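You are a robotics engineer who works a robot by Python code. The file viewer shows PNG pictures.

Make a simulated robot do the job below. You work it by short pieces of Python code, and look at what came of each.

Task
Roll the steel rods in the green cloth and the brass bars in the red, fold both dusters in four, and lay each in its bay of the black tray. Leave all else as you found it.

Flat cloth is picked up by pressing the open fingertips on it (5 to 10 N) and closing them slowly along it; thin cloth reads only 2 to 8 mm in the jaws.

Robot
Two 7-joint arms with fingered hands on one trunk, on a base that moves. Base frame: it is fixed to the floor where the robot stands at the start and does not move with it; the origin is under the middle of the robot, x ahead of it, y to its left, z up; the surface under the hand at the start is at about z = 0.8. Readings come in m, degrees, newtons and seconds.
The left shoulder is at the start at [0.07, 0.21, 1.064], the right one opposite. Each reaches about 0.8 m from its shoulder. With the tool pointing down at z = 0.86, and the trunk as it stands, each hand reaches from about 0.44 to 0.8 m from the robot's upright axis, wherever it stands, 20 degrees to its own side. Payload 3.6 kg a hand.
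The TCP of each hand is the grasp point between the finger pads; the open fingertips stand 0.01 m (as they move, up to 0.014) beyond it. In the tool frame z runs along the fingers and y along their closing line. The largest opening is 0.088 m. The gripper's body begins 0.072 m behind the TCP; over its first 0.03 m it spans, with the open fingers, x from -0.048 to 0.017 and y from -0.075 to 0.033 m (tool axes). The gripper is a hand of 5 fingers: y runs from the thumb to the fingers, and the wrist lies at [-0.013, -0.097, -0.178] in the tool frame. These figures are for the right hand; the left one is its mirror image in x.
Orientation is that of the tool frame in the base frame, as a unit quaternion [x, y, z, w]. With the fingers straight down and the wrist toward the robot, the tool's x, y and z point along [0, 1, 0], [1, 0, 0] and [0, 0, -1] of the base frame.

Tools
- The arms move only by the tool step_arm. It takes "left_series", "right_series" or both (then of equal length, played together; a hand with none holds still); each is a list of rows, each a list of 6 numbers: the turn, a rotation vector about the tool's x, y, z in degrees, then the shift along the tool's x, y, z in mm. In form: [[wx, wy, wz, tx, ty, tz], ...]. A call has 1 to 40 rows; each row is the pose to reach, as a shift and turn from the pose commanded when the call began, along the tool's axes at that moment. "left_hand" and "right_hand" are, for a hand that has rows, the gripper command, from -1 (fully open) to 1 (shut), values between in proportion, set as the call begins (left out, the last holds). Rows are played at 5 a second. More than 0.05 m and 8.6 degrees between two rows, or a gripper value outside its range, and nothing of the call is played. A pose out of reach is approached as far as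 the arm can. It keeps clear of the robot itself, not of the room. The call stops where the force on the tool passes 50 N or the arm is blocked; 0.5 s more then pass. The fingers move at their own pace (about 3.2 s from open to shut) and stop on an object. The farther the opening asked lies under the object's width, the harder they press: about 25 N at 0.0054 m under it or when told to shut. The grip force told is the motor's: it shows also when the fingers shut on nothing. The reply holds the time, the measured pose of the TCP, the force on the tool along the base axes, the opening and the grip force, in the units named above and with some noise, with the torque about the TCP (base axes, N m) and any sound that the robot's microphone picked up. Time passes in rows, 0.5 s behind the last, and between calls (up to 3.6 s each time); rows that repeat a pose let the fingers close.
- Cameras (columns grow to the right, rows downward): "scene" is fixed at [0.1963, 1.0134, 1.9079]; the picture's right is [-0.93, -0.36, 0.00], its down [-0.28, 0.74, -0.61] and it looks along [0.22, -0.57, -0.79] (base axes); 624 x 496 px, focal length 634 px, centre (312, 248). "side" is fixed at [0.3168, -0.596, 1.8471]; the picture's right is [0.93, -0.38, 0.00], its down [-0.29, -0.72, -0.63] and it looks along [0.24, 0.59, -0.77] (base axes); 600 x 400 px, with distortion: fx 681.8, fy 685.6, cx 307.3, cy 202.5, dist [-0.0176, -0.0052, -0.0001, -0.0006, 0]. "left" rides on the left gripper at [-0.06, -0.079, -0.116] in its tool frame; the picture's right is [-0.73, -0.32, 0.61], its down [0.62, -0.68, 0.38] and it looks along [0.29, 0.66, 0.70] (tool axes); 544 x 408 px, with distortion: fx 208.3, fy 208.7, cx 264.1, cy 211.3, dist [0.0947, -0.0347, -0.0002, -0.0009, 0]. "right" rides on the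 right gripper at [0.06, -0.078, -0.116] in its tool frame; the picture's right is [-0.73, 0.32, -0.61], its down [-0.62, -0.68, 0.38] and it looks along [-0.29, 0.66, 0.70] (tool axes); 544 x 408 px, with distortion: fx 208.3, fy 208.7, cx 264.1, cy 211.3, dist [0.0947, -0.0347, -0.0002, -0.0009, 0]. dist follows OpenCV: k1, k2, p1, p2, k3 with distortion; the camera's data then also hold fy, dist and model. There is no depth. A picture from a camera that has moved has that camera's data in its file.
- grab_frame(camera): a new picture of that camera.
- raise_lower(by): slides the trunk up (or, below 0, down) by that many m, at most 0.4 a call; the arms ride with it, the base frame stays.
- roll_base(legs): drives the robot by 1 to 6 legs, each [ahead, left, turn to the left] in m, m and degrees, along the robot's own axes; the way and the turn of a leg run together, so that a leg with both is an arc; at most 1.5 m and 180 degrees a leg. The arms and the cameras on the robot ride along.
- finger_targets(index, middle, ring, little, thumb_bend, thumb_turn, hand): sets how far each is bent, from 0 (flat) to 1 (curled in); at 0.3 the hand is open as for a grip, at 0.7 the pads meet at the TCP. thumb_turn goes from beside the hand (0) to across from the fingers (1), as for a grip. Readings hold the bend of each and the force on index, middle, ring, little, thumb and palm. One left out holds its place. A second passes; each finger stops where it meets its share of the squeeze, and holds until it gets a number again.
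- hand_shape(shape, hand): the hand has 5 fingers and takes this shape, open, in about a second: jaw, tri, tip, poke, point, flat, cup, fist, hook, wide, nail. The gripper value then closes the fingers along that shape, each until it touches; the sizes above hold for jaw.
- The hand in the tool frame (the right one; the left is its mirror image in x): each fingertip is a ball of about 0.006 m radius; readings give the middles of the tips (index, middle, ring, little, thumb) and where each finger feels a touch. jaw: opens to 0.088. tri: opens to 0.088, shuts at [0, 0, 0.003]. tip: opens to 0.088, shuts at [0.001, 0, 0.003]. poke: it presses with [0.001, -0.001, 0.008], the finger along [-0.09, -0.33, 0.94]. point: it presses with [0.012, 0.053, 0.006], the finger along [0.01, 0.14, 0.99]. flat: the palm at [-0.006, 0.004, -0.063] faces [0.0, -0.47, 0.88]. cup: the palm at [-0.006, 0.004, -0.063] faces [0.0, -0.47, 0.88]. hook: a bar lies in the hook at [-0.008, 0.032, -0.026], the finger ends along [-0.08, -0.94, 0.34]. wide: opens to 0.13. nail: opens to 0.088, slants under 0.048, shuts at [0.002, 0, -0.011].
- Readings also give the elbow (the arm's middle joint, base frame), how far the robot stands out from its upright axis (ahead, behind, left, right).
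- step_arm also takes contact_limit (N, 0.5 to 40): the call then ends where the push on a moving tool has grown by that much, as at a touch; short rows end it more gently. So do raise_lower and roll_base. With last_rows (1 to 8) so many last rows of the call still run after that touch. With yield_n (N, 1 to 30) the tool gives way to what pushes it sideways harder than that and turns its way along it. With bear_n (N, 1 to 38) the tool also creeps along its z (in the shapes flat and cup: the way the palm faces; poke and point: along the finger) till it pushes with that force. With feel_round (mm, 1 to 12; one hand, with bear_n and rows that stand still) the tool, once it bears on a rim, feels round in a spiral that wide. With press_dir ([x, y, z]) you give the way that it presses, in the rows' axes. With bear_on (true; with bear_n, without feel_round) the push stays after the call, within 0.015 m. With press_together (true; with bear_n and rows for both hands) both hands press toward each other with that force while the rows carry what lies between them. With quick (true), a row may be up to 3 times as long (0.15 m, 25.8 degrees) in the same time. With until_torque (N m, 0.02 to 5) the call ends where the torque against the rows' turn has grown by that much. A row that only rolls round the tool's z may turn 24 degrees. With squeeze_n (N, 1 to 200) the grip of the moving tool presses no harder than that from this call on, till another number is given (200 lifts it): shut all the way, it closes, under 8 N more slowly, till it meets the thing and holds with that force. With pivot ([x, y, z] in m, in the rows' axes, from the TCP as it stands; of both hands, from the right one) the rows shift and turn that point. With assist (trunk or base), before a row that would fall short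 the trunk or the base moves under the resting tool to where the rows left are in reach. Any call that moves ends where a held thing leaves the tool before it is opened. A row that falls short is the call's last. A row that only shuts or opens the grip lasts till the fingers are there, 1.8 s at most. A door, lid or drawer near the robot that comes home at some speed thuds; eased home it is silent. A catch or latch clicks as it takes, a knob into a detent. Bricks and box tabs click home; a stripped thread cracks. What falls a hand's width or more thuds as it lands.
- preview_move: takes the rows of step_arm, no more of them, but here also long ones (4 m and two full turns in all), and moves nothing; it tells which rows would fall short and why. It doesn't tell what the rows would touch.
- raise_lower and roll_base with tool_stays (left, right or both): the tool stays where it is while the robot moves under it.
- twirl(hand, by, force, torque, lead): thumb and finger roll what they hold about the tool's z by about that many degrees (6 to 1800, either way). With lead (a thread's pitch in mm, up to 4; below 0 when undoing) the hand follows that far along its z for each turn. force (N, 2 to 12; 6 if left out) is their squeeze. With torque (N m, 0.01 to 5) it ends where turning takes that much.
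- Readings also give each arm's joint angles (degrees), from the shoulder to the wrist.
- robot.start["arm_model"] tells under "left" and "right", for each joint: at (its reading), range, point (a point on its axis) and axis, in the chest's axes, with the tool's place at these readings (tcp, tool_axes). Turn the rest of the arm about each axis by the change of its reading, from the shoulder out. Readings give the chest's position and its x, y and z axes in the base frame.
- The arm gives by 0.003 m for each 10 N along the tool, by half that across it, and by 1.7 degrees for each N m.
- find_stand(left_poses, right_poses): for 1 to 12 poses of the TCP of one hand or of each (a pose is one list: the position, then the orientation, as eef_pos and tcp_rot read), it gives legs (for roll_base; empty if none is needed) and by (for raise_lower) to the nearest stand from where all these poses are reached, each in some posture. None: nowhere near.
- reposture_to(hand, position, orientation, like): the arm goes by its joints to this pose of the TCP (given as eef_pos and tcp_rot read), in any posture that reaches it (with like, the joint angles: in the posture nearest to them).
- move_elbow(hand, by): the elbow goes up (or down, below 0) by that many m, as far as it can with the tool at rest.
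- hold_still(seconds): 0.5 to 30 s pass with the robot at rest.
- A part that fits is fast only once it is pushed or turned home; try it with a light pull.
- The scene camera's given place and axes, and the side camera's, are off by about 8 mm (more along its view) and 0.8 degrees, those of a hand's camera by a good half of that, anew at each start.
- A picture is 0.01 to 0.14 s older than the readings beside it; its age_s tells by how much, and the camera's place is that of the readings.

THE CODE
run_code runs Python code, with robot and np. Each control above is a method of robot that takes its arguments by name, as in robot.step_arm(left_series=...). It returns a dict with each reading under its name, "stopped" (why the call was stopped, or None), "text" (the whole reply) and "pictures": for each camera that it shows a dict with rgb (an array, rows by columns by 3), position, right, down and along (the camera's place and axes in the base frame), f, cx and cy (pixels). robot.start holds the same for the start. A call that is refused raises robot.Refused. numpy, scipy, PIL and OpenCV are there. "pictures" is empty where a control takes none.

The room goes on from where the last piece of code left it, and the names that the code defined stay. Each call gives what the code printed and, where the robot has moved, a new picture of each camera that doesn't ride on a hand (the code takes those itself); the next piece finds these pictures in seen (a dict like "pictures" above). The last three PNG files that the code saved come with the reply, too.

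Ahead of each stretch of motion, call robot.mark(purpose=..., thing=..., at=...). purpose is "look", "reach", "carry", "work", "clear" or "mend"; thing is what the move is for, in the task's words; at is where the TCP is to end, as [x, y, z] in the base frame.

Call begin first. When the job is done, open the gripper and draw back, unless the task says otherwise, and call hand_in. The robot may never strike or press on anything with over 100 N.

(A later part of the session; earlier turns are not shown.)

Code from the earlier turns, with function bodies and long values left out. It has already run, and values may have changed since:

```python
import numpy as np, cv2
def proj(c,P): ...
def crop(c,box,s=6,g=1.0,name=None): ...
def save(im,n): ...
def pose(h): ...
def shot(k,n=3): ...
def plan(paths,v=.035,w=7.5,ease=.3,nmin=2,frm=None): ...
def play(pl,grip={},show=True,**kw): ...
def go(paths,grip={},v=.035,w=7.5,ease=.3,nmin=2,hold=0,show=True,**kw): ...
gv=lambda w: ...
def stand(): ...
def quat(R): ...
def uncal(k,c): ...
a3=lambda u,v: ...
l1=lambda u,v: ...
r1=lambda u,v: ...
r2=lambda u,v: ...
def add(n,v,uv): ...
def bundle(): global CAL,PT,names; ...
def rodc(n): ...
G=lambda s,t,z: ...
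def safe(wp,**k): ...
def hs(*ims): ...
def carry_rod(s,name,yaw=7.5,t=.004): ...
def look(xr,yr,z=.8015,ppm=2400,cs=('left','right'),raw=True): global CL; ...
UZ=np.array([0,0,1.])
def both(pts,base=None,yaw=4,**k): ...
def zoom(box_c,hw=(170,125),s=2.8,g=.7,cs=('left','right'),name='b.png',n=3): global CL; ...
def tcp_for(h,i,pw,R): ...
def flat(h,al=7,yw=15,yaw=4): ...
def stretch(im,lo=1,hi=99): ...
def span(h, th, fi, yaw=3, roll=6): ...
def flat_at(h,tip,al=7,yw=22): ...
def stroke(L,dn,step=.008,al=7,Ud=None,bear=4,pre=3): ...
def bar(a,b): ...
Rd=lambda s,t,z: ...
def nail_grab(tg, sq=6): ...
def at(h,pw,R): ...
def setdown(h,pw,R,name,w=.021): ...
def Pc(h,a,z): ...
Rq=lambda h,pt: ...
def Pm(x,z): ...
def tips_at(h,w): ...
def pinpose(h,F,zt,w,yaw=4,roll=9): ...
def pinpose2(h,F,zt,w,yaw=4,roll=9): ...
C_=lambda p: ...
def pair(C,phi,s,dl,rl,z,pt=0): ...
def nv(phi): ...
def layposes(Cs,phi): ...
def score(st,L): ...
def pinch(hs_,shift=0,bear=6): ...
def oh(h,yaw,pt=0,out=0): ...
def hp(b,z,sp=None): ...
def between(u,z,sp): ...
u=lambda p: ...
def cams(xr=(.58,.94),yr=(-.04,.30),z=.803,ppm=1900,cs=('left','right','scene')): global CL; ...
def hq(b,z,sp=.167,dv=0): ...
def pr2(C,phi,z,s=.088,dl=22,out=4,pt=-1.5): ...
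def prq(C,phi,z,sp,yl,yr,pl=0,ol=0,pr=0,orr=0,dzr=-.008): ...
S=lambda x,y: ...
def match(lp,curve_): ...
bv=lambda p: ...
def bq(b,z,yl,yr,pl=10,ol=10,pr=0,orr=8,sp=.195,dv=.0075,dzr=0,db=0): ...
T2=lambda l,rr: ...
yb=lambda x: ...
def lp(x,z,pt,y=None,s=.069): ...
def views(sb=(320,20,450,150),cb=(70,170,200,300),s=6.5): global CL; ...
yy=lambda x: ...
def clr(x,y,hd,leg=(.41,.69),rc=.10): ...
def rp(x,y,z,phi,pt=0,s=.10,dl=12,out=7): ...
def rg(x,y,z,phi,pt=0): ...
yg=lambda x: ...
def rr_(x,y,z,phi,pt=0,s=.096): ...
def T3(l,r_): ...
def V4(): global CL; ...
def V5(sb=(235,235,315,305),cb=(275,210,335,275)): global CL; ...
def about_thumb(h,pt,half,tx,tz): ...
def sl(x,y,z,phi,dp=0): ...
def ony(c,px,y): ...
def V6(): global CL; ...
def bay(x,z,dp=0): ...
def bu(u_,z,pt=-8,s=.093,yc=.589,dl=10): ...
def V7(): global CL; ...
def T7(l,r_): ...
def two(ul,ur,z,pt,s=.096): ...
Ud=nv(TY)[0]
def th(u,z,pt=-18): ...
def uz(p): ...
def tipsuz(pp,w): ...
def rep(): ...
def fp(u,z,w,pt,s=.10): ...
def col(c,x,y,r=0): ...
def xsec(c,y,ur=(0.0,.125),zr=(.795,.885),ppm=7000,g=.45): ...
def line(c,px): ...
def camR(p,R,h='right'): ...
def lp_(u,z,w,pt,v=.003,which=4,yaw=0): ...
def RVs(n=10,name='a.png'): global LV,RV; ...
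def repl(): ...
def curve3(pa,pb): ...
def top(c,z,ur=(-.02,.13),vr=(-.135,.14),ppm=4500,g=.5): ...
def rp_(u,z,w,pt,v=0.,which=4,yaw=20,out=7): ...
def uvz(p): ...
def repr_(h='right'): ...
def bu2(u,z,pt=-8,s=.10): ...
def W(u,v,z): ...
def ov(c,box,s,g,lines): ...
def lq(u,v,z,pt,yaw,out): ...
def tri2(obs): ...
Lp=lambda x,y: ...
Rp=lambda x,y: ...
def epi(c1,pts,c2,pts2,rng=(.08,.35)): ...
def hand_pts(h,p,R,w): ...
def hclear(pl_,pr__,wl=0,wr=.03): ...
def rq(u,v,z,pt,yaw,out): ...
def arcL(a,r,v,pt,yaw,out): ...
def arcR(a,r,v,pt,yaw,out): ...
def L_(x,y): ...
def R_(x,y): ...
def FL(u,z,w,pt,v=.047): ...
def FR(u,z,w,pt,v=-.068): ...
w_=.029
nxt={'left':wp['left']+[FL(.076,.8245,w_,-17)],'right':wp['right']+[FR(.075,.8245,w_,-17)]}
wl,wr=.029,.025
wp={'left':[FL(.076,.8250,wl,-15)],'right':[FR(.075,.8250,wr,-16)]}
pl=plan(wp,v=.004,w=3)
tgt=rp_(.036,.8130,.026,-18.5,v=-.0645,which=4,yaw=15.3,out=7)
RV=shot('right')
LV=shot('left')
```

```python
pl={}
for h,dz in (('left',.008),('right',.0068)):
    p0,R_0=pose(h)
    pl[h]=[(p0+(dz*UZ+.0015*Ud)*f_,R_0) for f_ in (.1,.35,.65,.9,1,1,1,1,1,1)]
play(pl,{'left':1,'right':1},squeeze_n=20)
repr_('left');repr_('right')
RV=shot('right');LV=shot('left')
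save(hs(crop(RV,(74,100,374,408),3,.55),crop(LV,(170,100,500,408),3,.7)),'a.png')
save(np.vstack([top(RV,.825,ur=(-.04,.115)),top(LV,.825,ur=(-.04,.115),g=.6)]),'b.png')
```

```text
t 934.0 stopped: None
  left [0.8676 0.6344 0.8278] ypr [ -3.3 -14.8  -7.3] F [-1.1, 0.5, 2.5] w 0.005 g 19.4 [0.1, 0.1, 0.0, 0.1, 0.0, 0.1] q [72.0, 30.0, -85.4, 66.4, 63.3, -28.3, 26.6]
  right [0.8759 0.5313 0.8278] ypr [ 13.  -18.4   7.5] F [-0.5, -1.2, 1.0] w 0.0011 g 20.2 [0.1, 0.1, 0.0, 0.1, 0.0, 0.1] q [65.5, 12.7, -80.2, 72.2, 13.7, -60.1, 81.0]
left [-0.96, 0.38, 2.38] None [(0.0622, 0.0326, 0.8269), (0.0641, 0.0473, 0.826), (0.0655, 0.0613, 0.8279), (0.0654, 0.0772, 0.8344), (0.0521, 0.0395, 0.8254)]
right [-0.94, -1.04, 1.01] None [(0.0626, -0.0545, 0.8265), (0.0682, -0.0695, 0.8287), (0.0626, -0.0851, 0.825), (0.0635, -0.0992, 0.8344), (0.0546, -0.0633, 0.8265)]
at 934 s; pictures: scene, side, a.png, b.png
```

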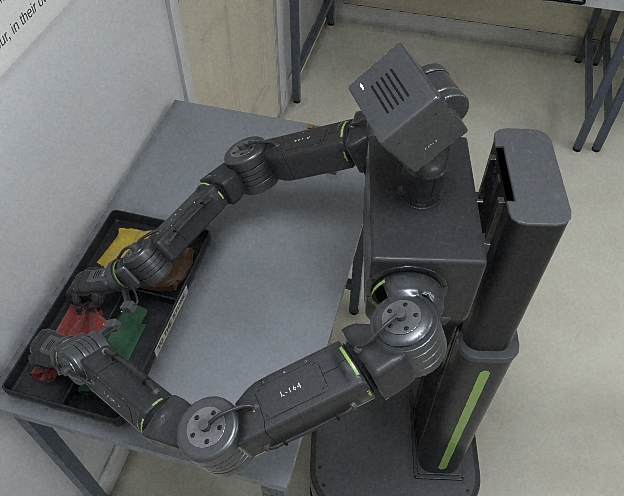

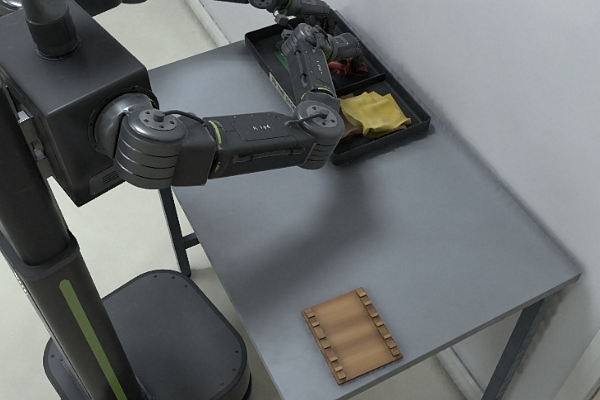

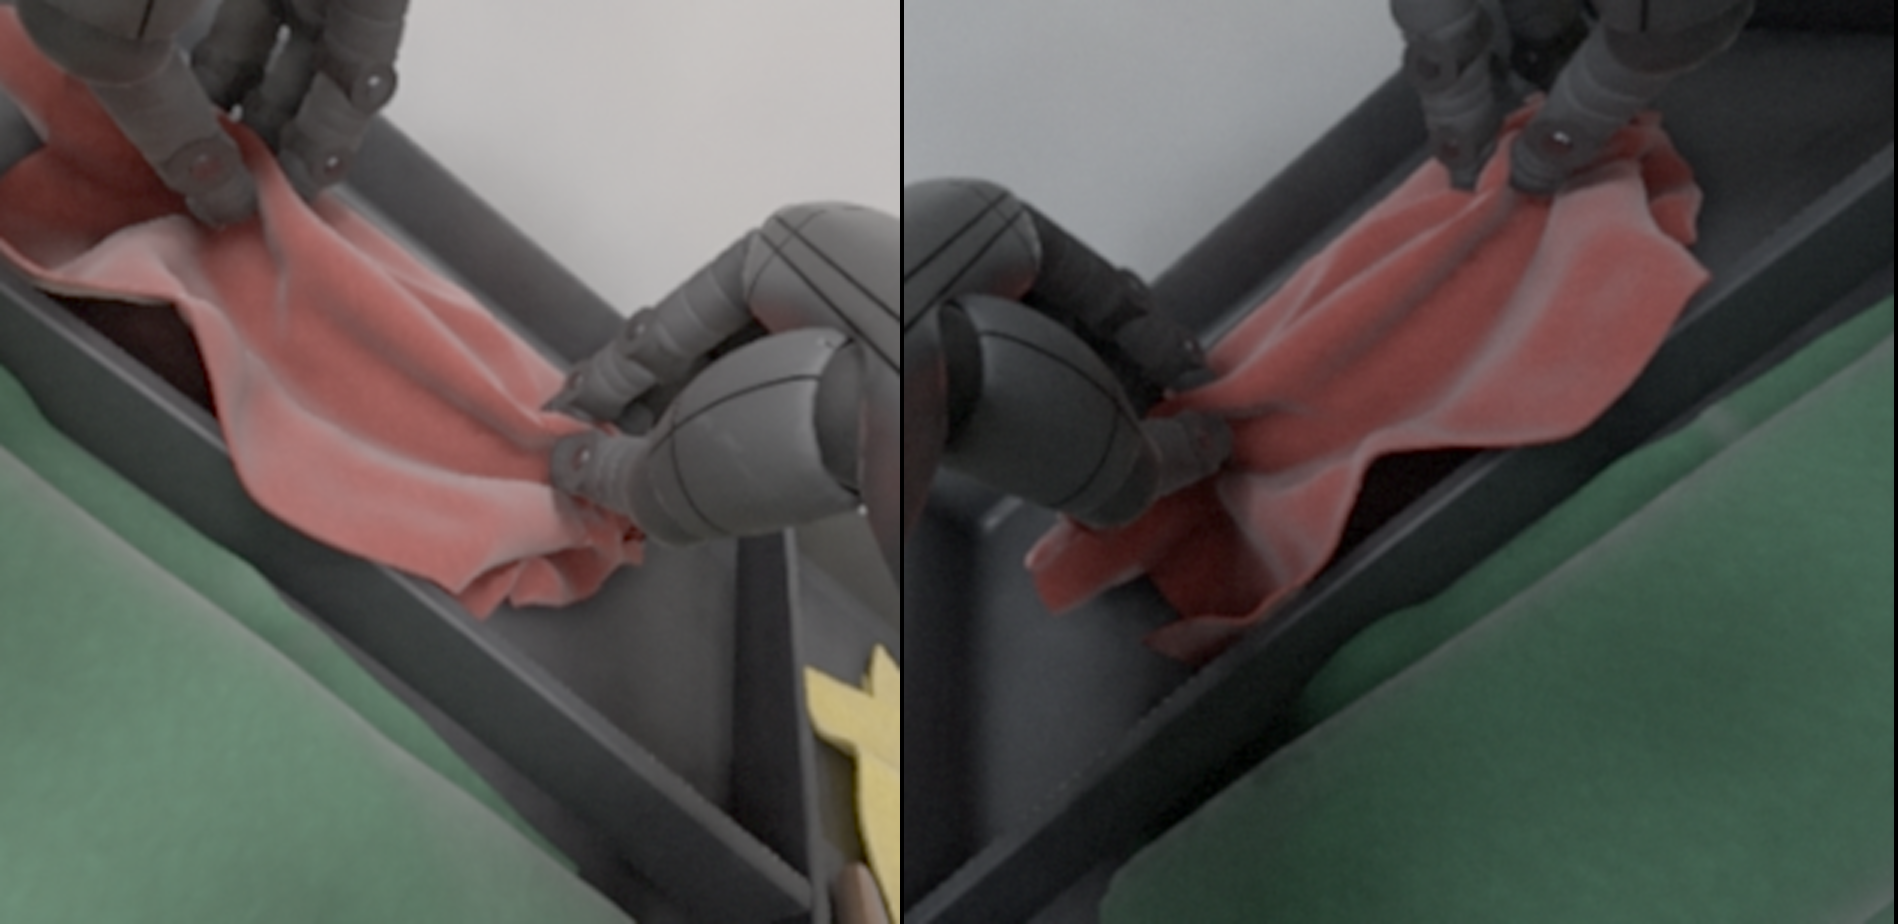

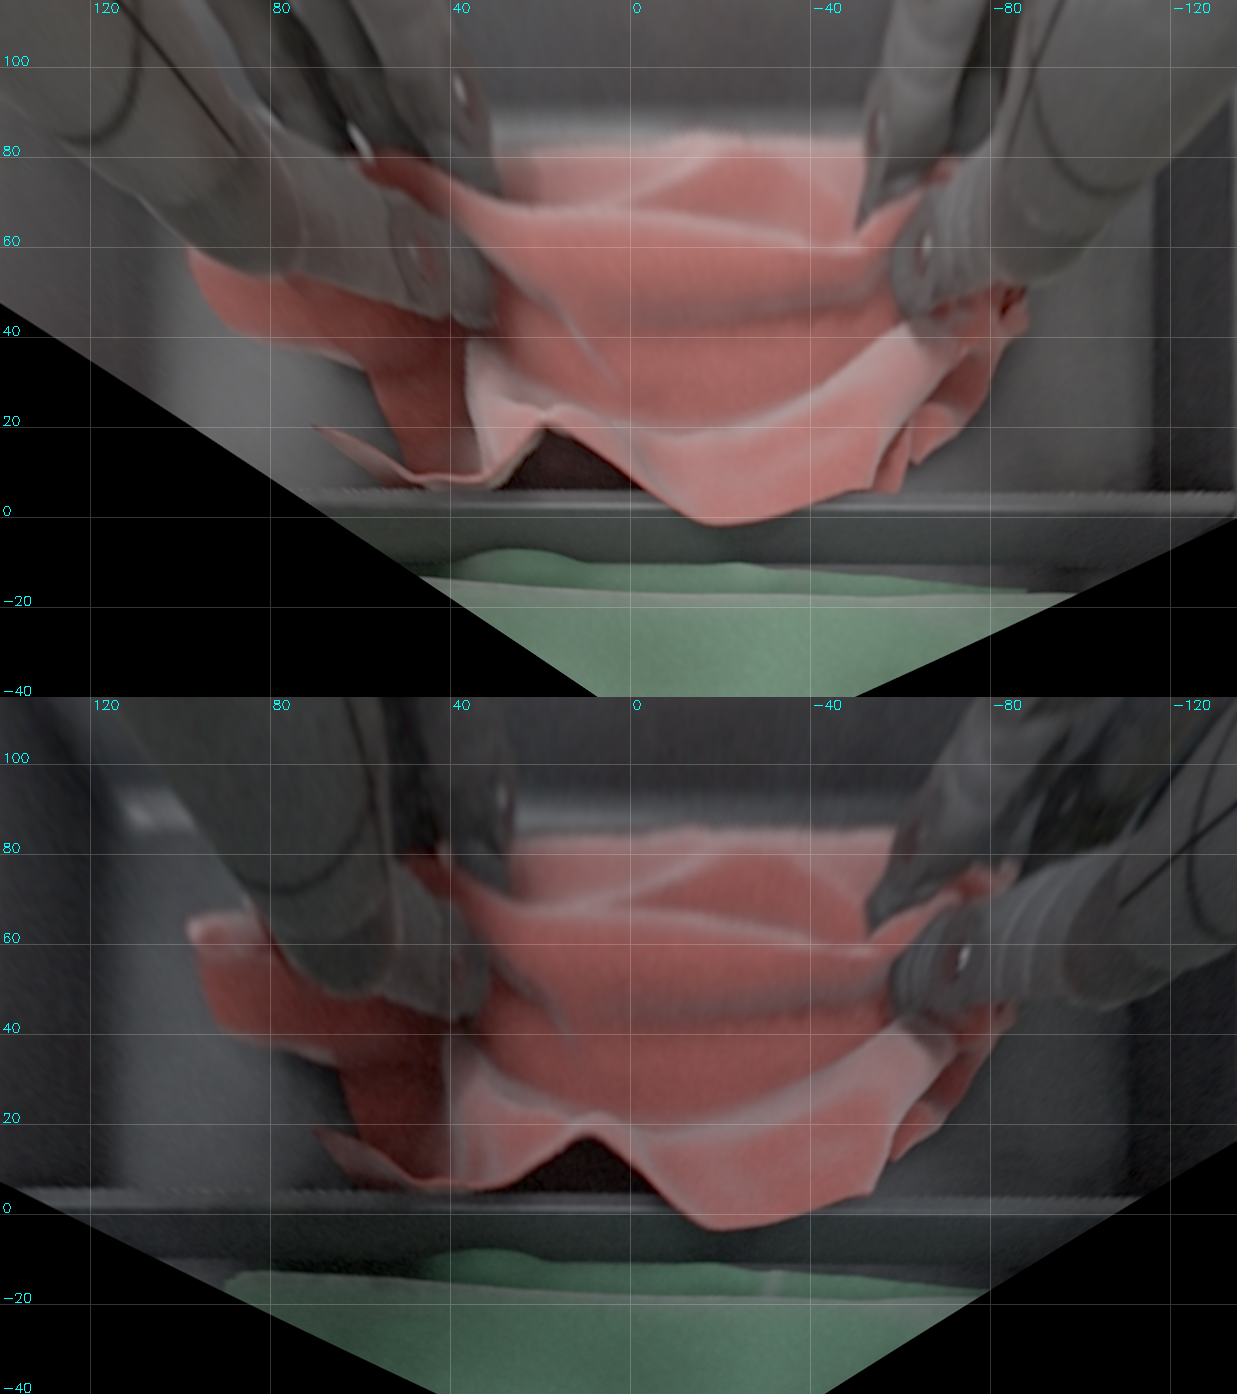

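```python
wp={}
for h in ('left','right'):
    p0,R_0=pose(h);wp[h]=[(p0+.032*UZ+.004*Ud,R_0)]
go(wp,{'left':1,'right':1},v=.005,hold=3)
repr_('left');repr_('right')
RV=shot('right');LV=shot('left');sd=shot('side');sc=shot('scene')
save(hs(crop(RV,(74,100,374,408),3,.55),crop(LV,(170,100,500,408),3,.7)),'a.png')
save(hs(crop(sd,(290,10,420,120),7,.7),crop(sc,(10,285,140,400),7,.7)),'b.png')
```

```text
t 937.2 stopped: None
  left [0.8723 0.635  0.8575] ypr [ -3.3 -14.6  -7.5] F [0.3, 0.0, -3.4] w 0.0034 g 19.9 [0.1, 0.0, 0.1, 0.1, 0.0, 0.0] q [74.6, 30.7, -84.2, 68.3, 64.8, -31.8, 26.2]
  right [0.88   0.5326 0.8589] ypr [ 13.1 -18.3   7.5] F [0.3, -0.2, -3.4] w 0.0011 g 20.2 [0.0, 0.1, 0.1, 0.1, 0.0, 0.0] q [67.9, 13.3, -78.2, 74.6, 16.6, -62.9, 78.2]
left [0.52, -0.27, -3.32] None [(0.0691, 0.0372, 0.8563), (0.0682, 0.0495, 0.855), (0.0692, 0.0619, 0.8576), (0.0685, 0.0763, 0.8633), (0.0577, 0.0413, 0.8556)]
right [-0.16, -0.51, -3.34] None [(0.0649, -0.0536, 0.8579), (0.0725, -0.0686, 0.8598), (0.0669, -0.0842, 0.8561), (0.0678, -0.0983, 0.8655), (0.0603, -0.0647, 0.8578)]
at 937 s; pictures: scene, side, a.png, b.png
```

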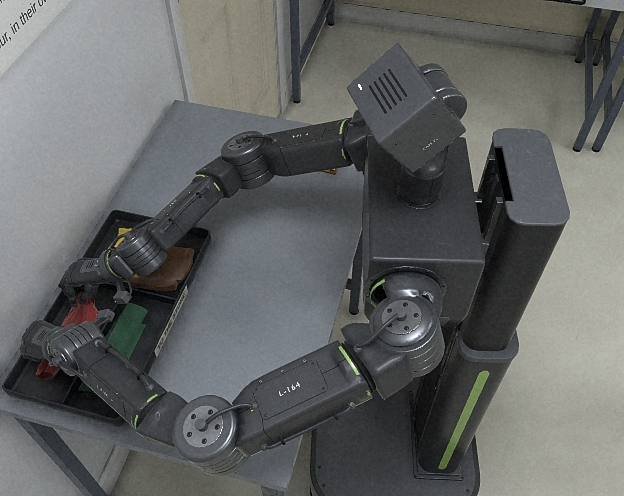

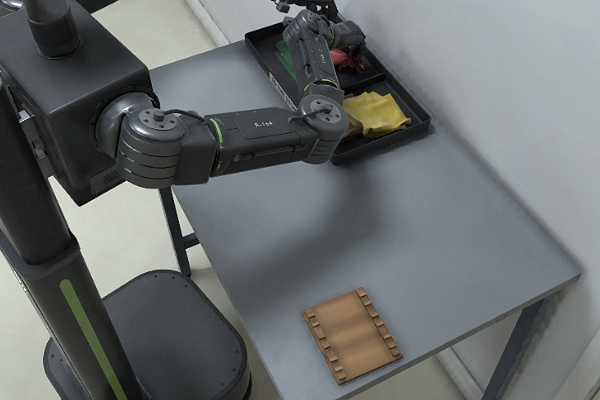

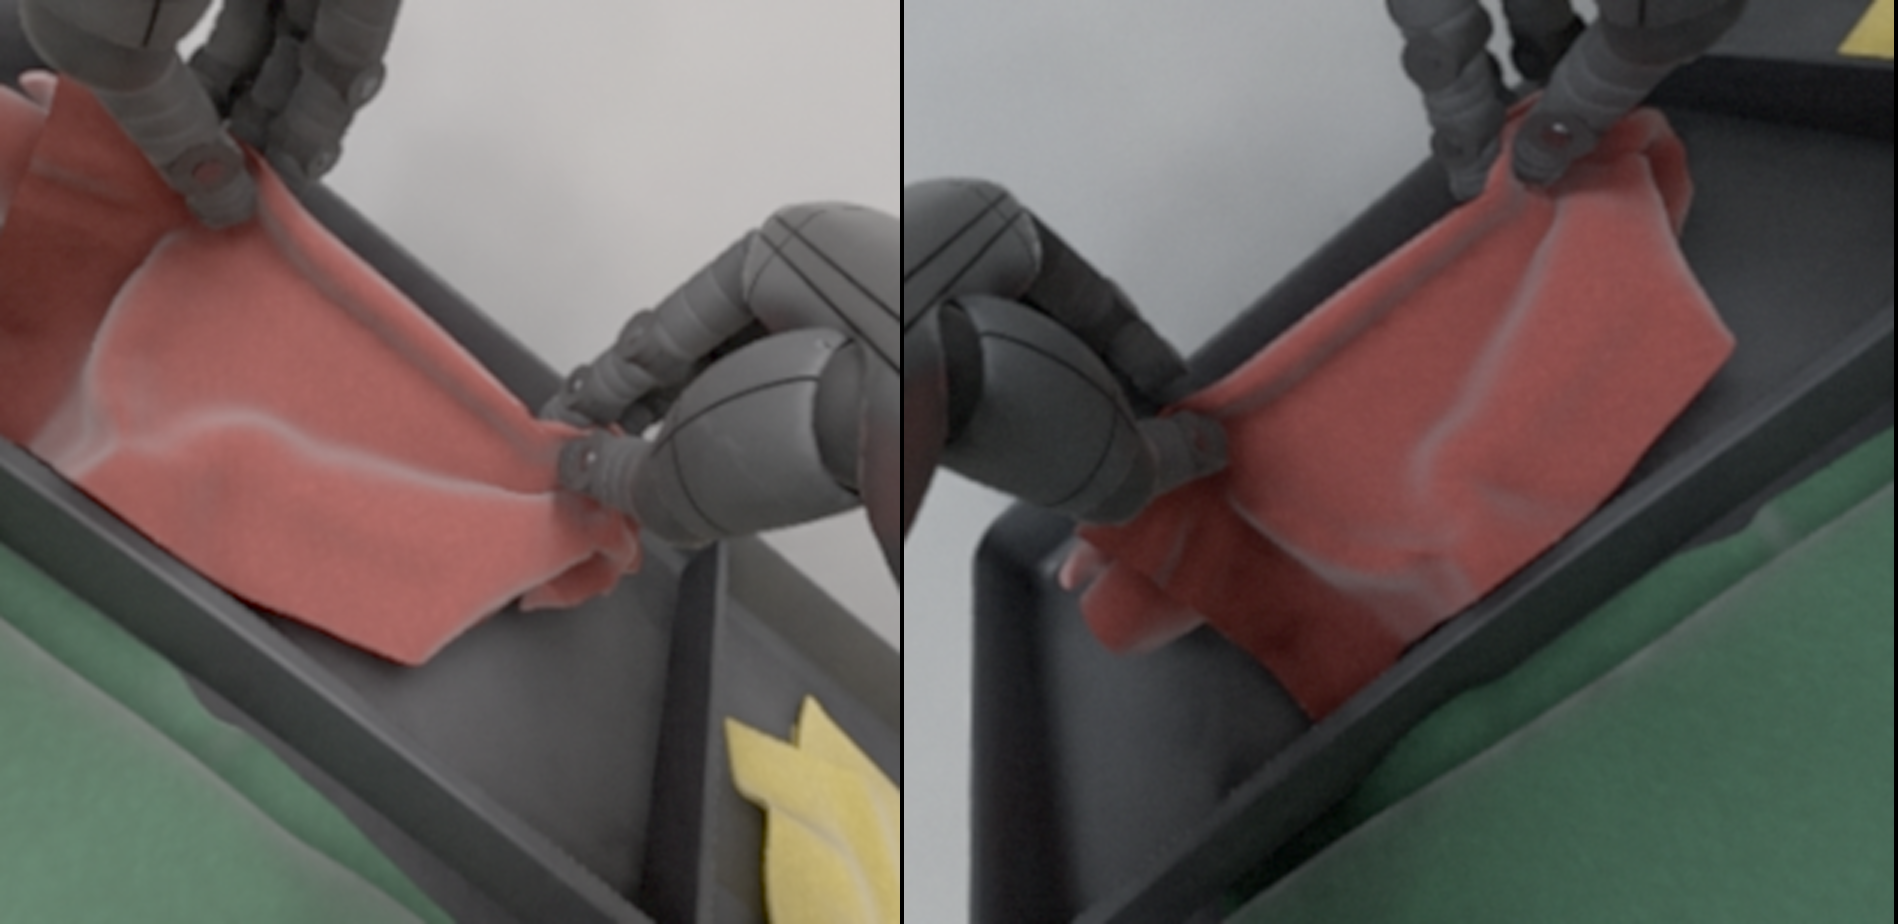

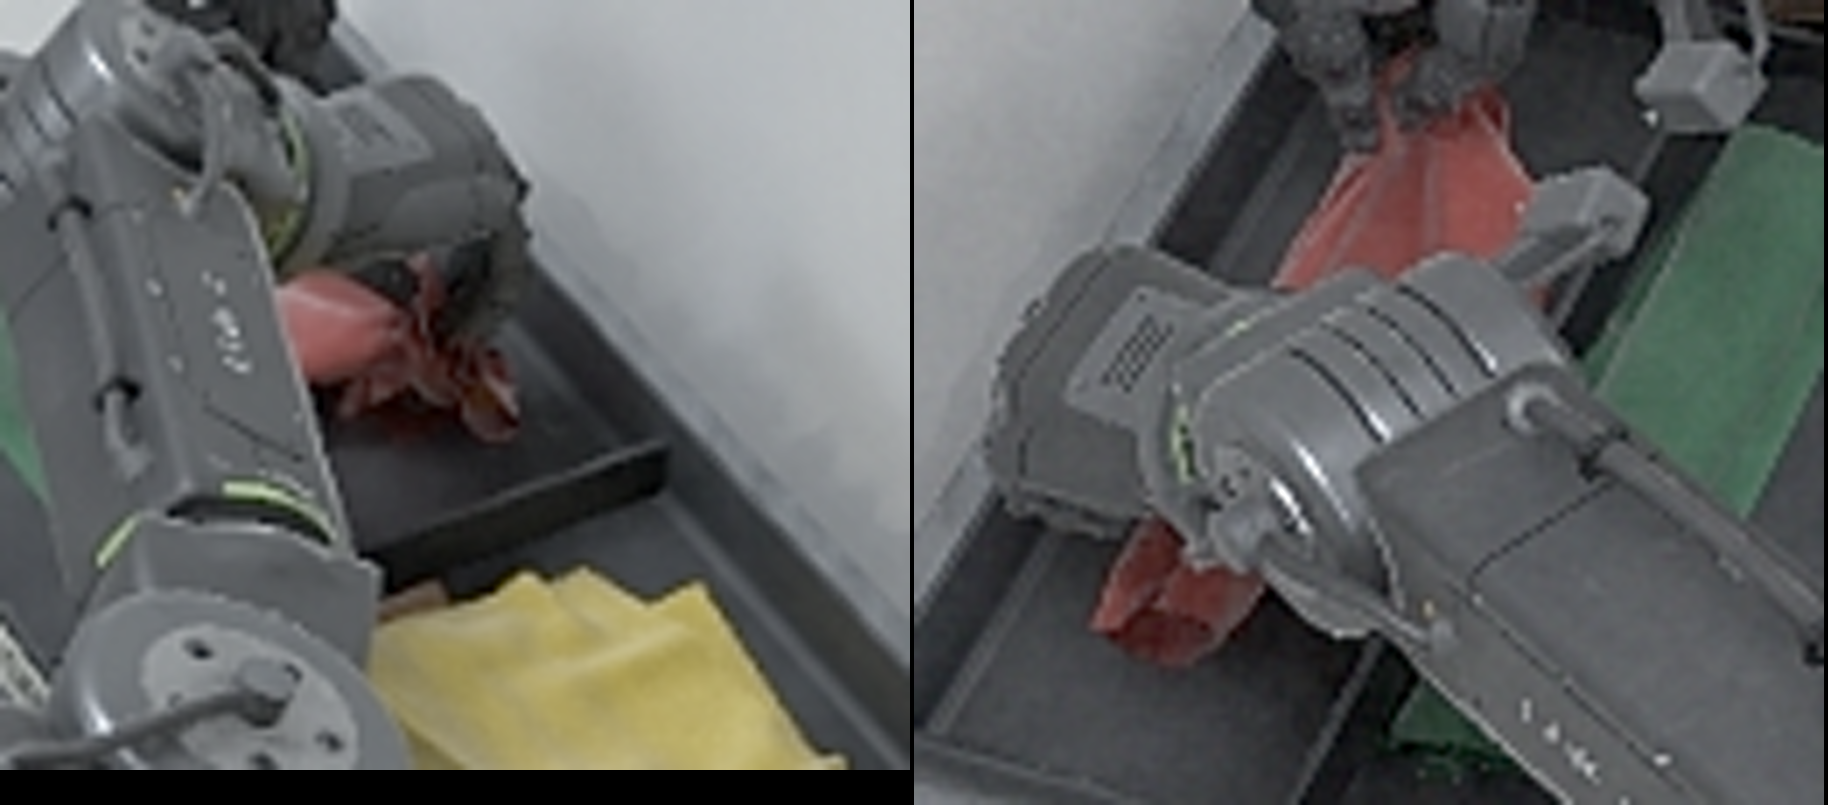

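```python
def two_(u,z,pt):
    return {'left':lq(u,.0405,z,pt,-4.7,7),'right':rq(u,-.0625,z+.0012,pt-2,15.3,7)}
print(uvz(pose('left')[0]),uvz(pose('right')[0]))
A=two_(.074,.874,-20);B=two_(.084,.888,-25)
wp={h:[A[h],B[h]] for h in A}
print([hclear(a,b,0,0) for a,b in zip(wp['left'],wp['right'])])
if safe(wp,v=.008):
    go(wp,{'left':1,'right':1},v=.008,hold=2)
    repr_('left');repr_('right')
    RV=shot('right');LV=shot('left');sd=shot('side');sc=shot('scene')
    save(hs(crop(RV,(44,100,344,408),3,.55),crop(LV,(170,100,500,408),3,.7)),'a.png')
    save(hs(crop(sd,(290,10,420,120),7,.7),crop(sc,(0,285,130,400),7,.7)),'b.png')
```

```text
(0.0611, 0.0405, 0.8575) (0.0593, -0.0621, 0.8589)
[(np.float64(0.001), np.float64(0.913)), (np.float64(0.001), np.float64(0.922))]
t 939.6 stopped: None
  left [0.8951 0.6372 0.8885] ypr [ -1.3 -25.   -7.6] F [0.9, 0.0, -3.1] w 0.0022 g 20.2 [0.0, 0.1, 0.0, 0.1, 0.0, 0.1] q [72.4, 30.9, -79.8, 69.5, 50.6, -25.6, 35.9]
  right [0.9051 0.5341 0.8893] ypr [ 11.5 -27.    7.8] F [-0.2, -0.8, -3.4] w 0.0011 g 19.7 [0.0, 0.0, 0.0, 0.1, 0.1, 0.1] q [69.5, 13.2, -79.4, 73.6, 8.2, -61.2, 83.2]
left [1.0, -0.39, -3.31] None [(0.0926, 0.037, 0.8885), (0.0904, 0.0494, 0.8873), (0.0913, 0.0623, 0.8894), (0.0892, 0.0767, 0.8945), (0.0803, 0.0402, 0.886)]
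right [-0.47, -0.43, -3.6] None [(0.0904, -0.0546, 0.8894), (0.0972, -0.0698, 0.892), (0.0918, -0.0851, 0.8871), (0.091, -0.0995, 0.8961), (0.0856, -0.0655, 0.8883)]
at 940 s; pictures: scene, side, a.png, b.png
```

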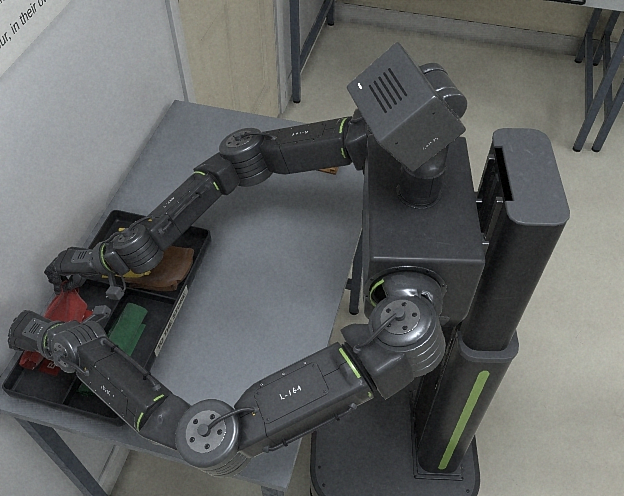

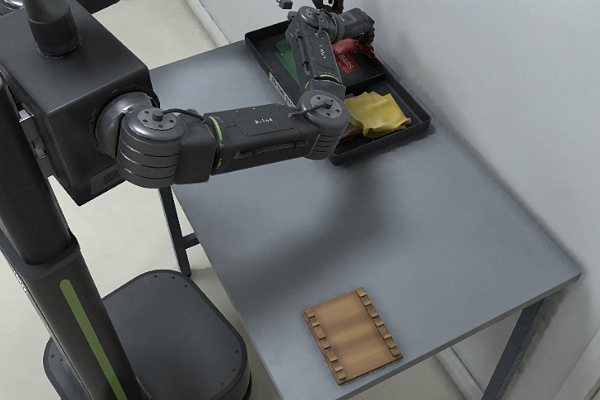

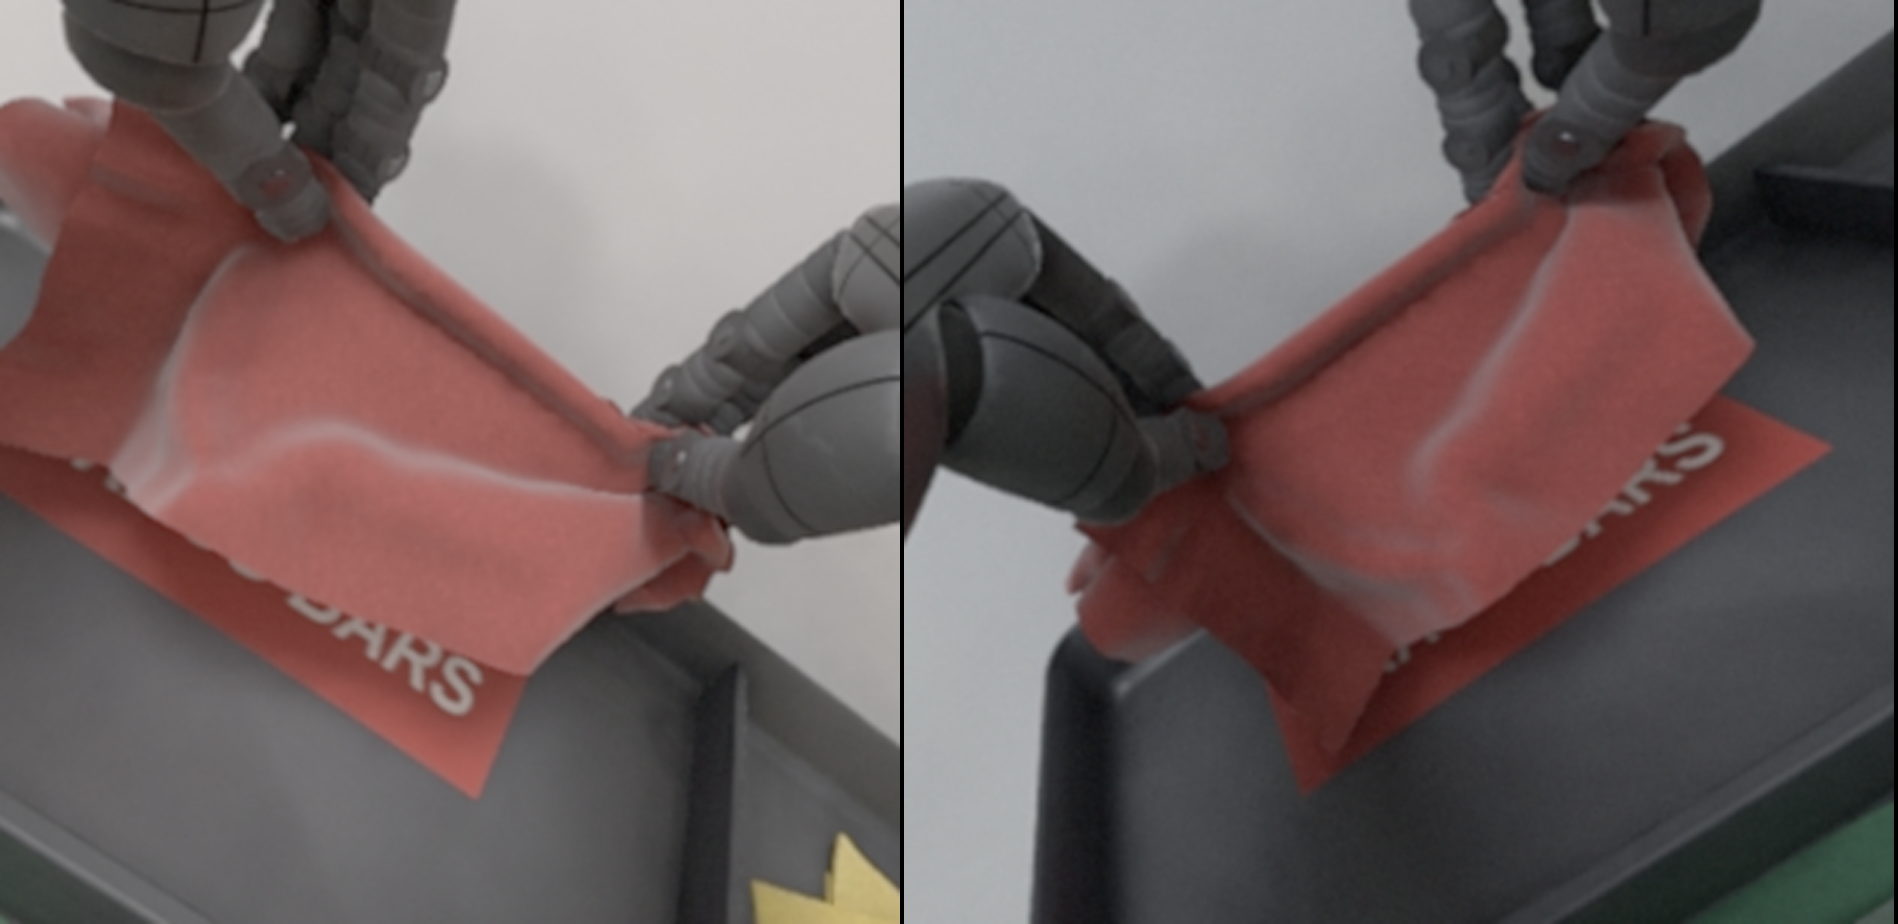

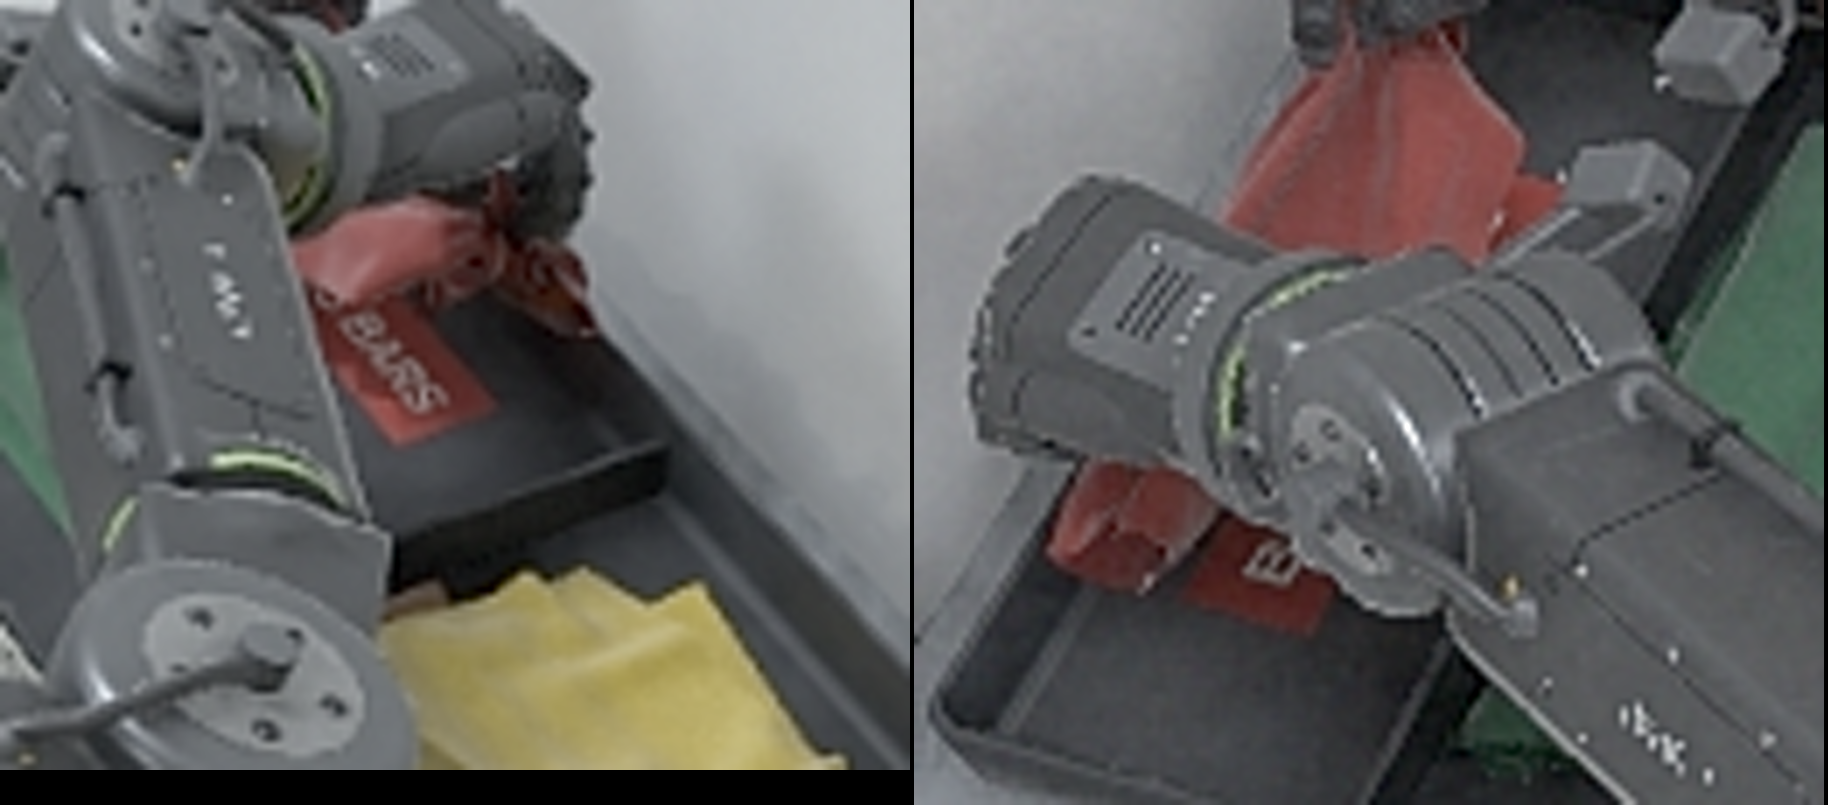

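```python
def L_(x,y): return np.array((x-904,y))/3+(170,100)
def R_(x,y): return np.array((x,y))/3+(44,100)
def C_(x,y): return np.array((x-914,y))/7+(0,285)-.43
def D_(x,y): return np.array((x,y))/7+(290,10)-.43
print('hem R',tri2([(LV,L_(1752,345)),(RV,R_(525,672)),(sc,C_(1522,145))]),tri2([(LV,L_(1752,345)),(RV,R_(525,672)),(sd,D_(360,305))]),tri2([(sc,C_(1522,145)),(sd,D_(360,305))]))
print('bottom R end',tri2([(sd,D_(590,333)),(LV,L_(1700,240))]))
print('hem kink',tri2([(LV,L_(1460,620)),(RV,R_(158,515))]))
RV=shot('right',6);LV=shot('left',6);sd=shot('side',6);sc=shot('scene',6)
im=crop(sd,(320,15,390,75),14,.7)
for u_ in (.03,.05,.07,.09,.11):
    for z_ in (.8035,.83,.85,.87,.89):
        q=(proj(sd,W(u_,-.08,z_))[0]-(320,15)+.5)*14;cv2.circle(im,tuple(int(x) for x in q),3,(0,255,0) if z_!=.85 else (255,255,0),-1)
im2=crop(sc,(0,325,70,385),14,.7)
for u_ in (.03,.05,.07,.09,.11):
    for z_ in (.8035,.83,.85,.87,.89):
        q=(proj(sc,W(u_,.09,z_))[0]-(0,325)+.5)*14;cv2.circle(im2,tuple(int(x) for x in q),3,(0,255,0) if z_!=.85 else (255,255,0),-1)
save(hs(im,im2),'a.png')
save(hs(crop(RV,(0,100,300,408),3,.55),crop(LV,(190,100,480,408),3,.6)),'b.png')
```

```text
hem R ((0.0407, -0.0604, 0.8564), array([-1. , -1.5, -1. ,  1.5, -0.4,  0. ])) ((0.0416, -0.0609, 0.8552), array([-1.2, -1.3, -0.7,  1.8,  0.1, -0.7])) ((0.041, -0.0617, 0.8543), array([ 0.1,  0. ,  0.1, -0.1]))
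bottom R end ((0.0973, -0.1001, 0.8336), array([-3.6,  5.2, -1.5, -1.5]))
hem kink ((0.0463, 0.0152, 0.8307), array([-1. , -1.3, -0.7,  1.2]))
at 940 s; pictures: a.png, b.png
```

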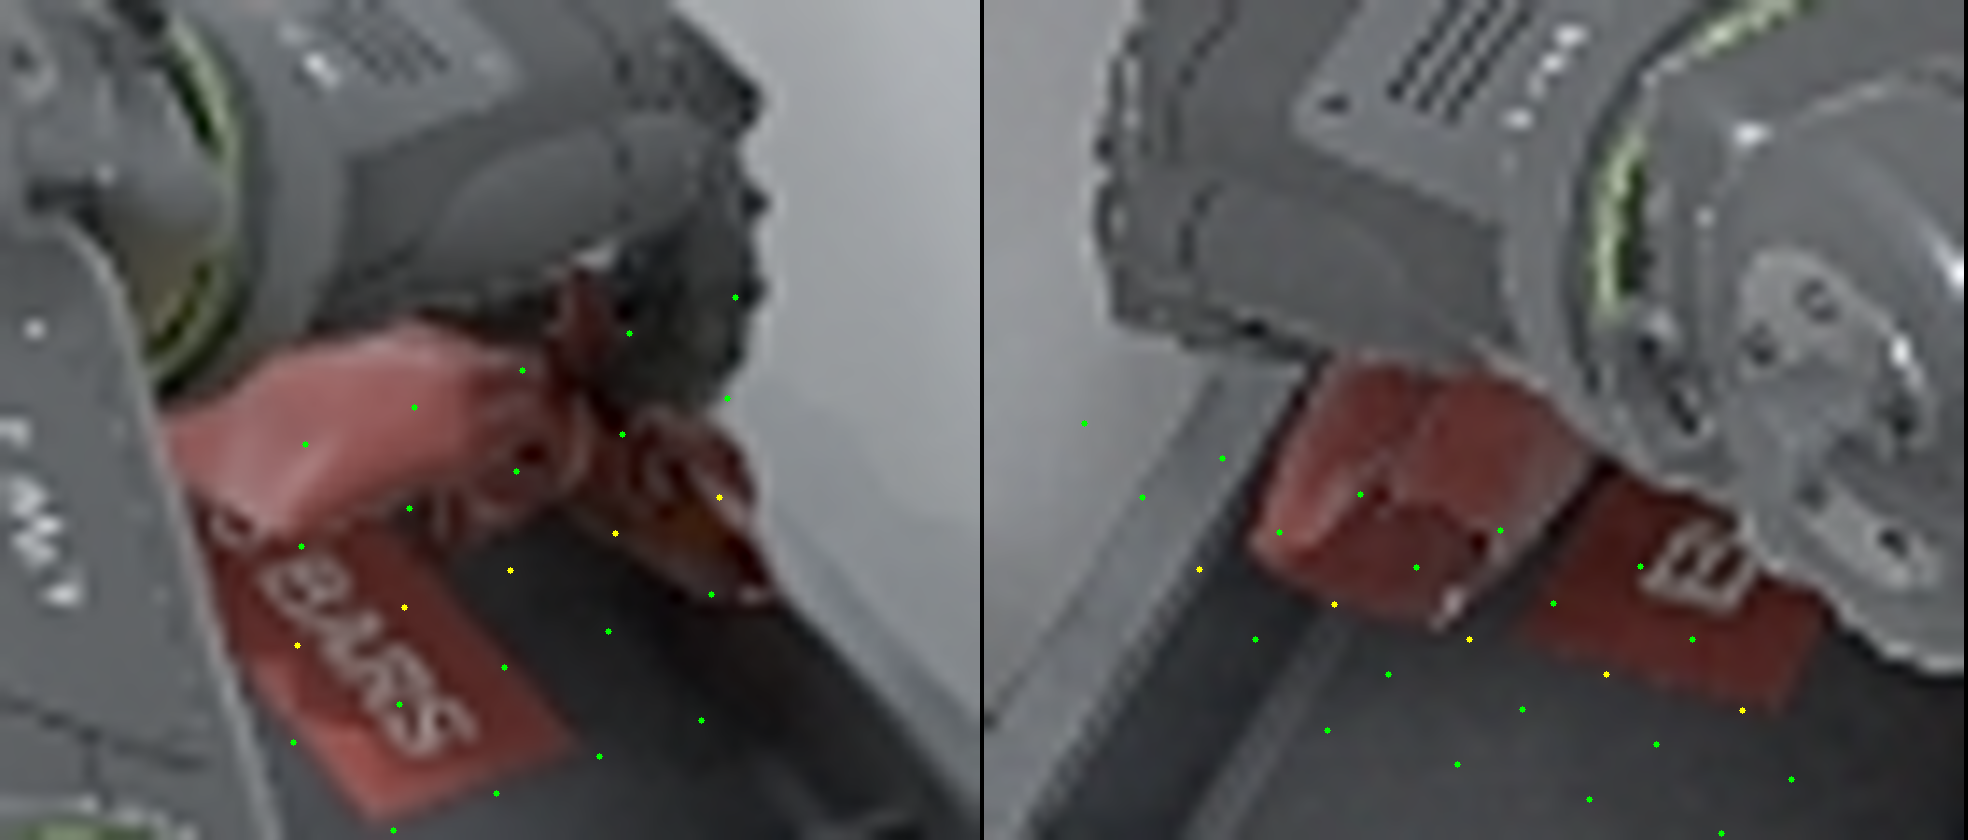

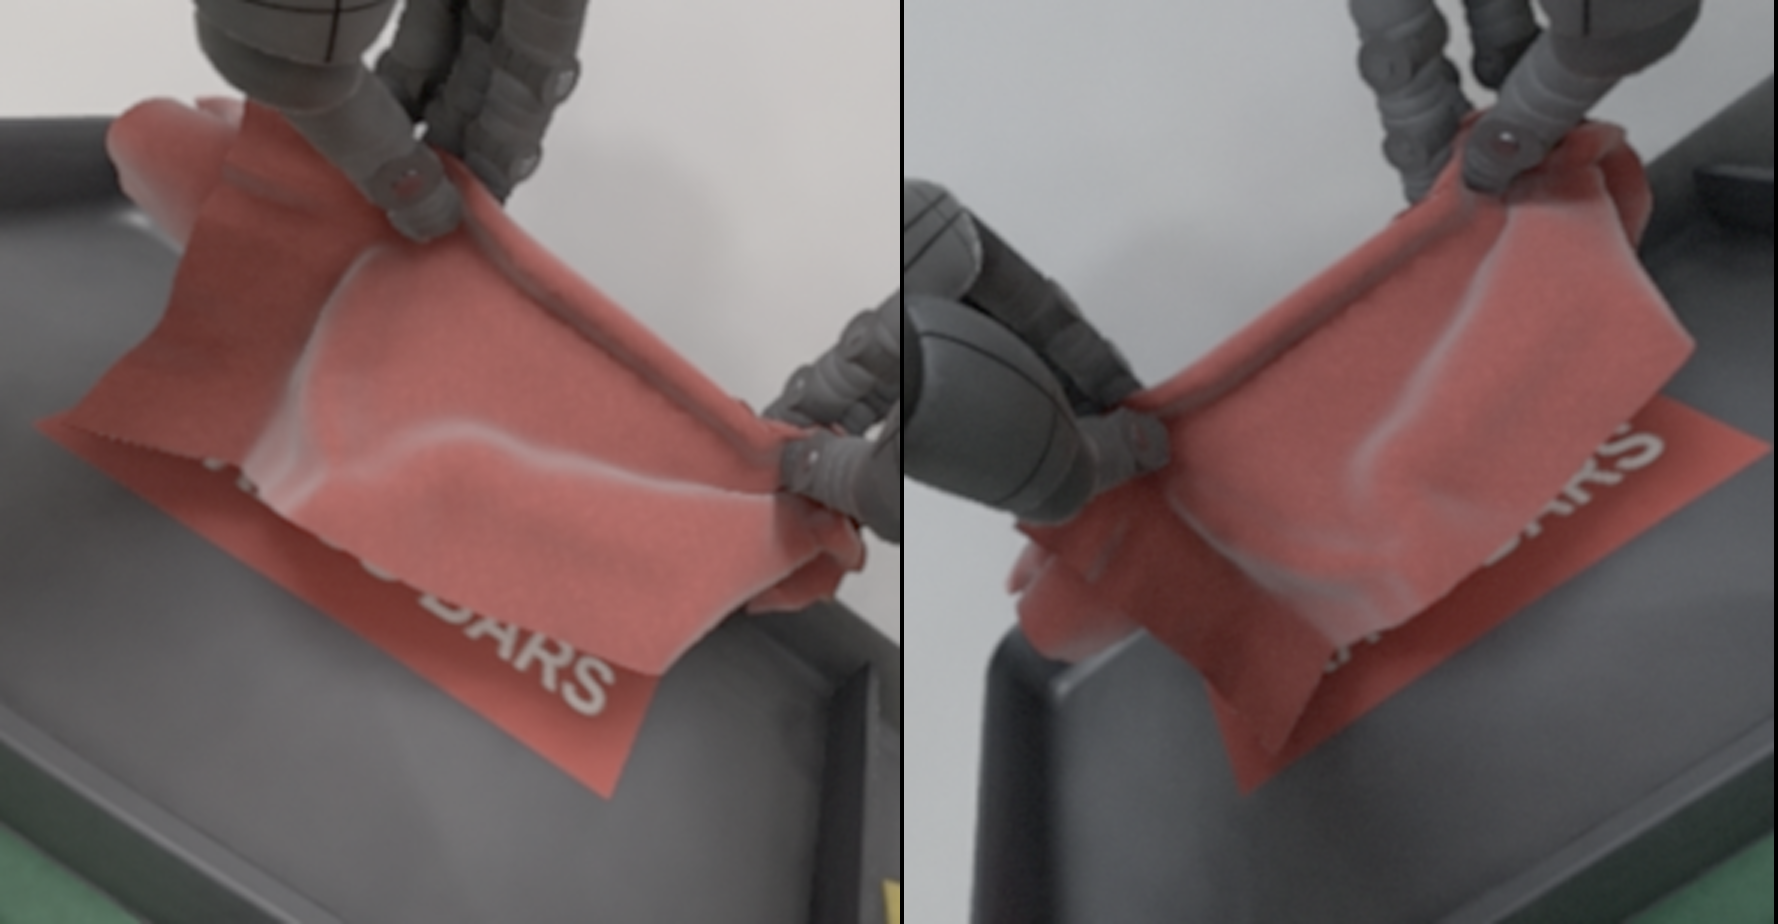

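```python
B=two_(.079,.884,-45)
wp={h:[B[h]] for h in B}
C1=two_(.035,.848,-45);C2=two_(.035,.848,-38)
print(hclear(B['left'],B['right'],0,0),hclear(C1['left'],C1['right'],0,0),hclear(C2['left'],C2['right'],0,0))
print(safe({h:[B[h],C1[h]] for h in B},v=.01,w=4))
if safe(wp,v=.008,w=3.5):
    go(wp,{'left':1,'right':1},v=.008,w=3.5,hold=2)
    repr_('left');repr_('right')
    RV=shot('right');LV=shot('left');sd=shot('side',5);sc=shot('scene',5)
    save(hs(crop(RV,(0,100,300,408),3,.55),crop(LV,(190,100,480,408),3,.6)),'a.png')
    save(hs(crop(sd,(300,5,390,85),10,.7),crop(sc,(0,290,100,390),8,.7)),'b.png')
```

```text
(np.float64(-0.004), np.float64(0.891)) (np.float64(-0.004), np.float64(0.855)) (np.float64(-0.002), np.float64(0.865))
True
t 941.8 stopped: None
  left [0.89   0.6373 0.8837] ypr [  2.3 -44.4  -9.8] F [2.0, 0.4, -2.7] w 0.0 g 19.7 [0.0, 0.1, 0.0, 0.0, 0.1, 0.0] q [48.3, 28.5, -52.1, 75.4, 9.3, -14.9, 49.7]
  right [0.8994 0.5344 0.8853] ypr [  7.7 -46.4  10.6] F [0.3, -0.9, -3.1] w 0.0008 g 20.0 [0.1, 0.0, 0.1, 0.0, 0.0, 0.0] q [62.3, 13.1, -82.5, 75.6, -22.7, -63.4, 101.0]
left [1.62, 0.79, -2.44] None [(0.0858, 0.0322, 0.8873), (0.0824, 0.0493, 0.8823), (0.0849, 0.0632, 0.8855), (0.0778, 0.0781, 0.8861), (0.0778, 0.0387, 0.8815)]
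right [0.07, -0.64, -3.18] None [(0.0835, -0.0548, 0.8873), (0.0913, -0.0698, 0.8922), (0.0859, -0.0845, 0.8841), (0.0818, -0.0993, 0.8914), (0.0794, -0.0649, 0.8848)]
at 942 s; pictures: scene, side, a.png, b.png
```

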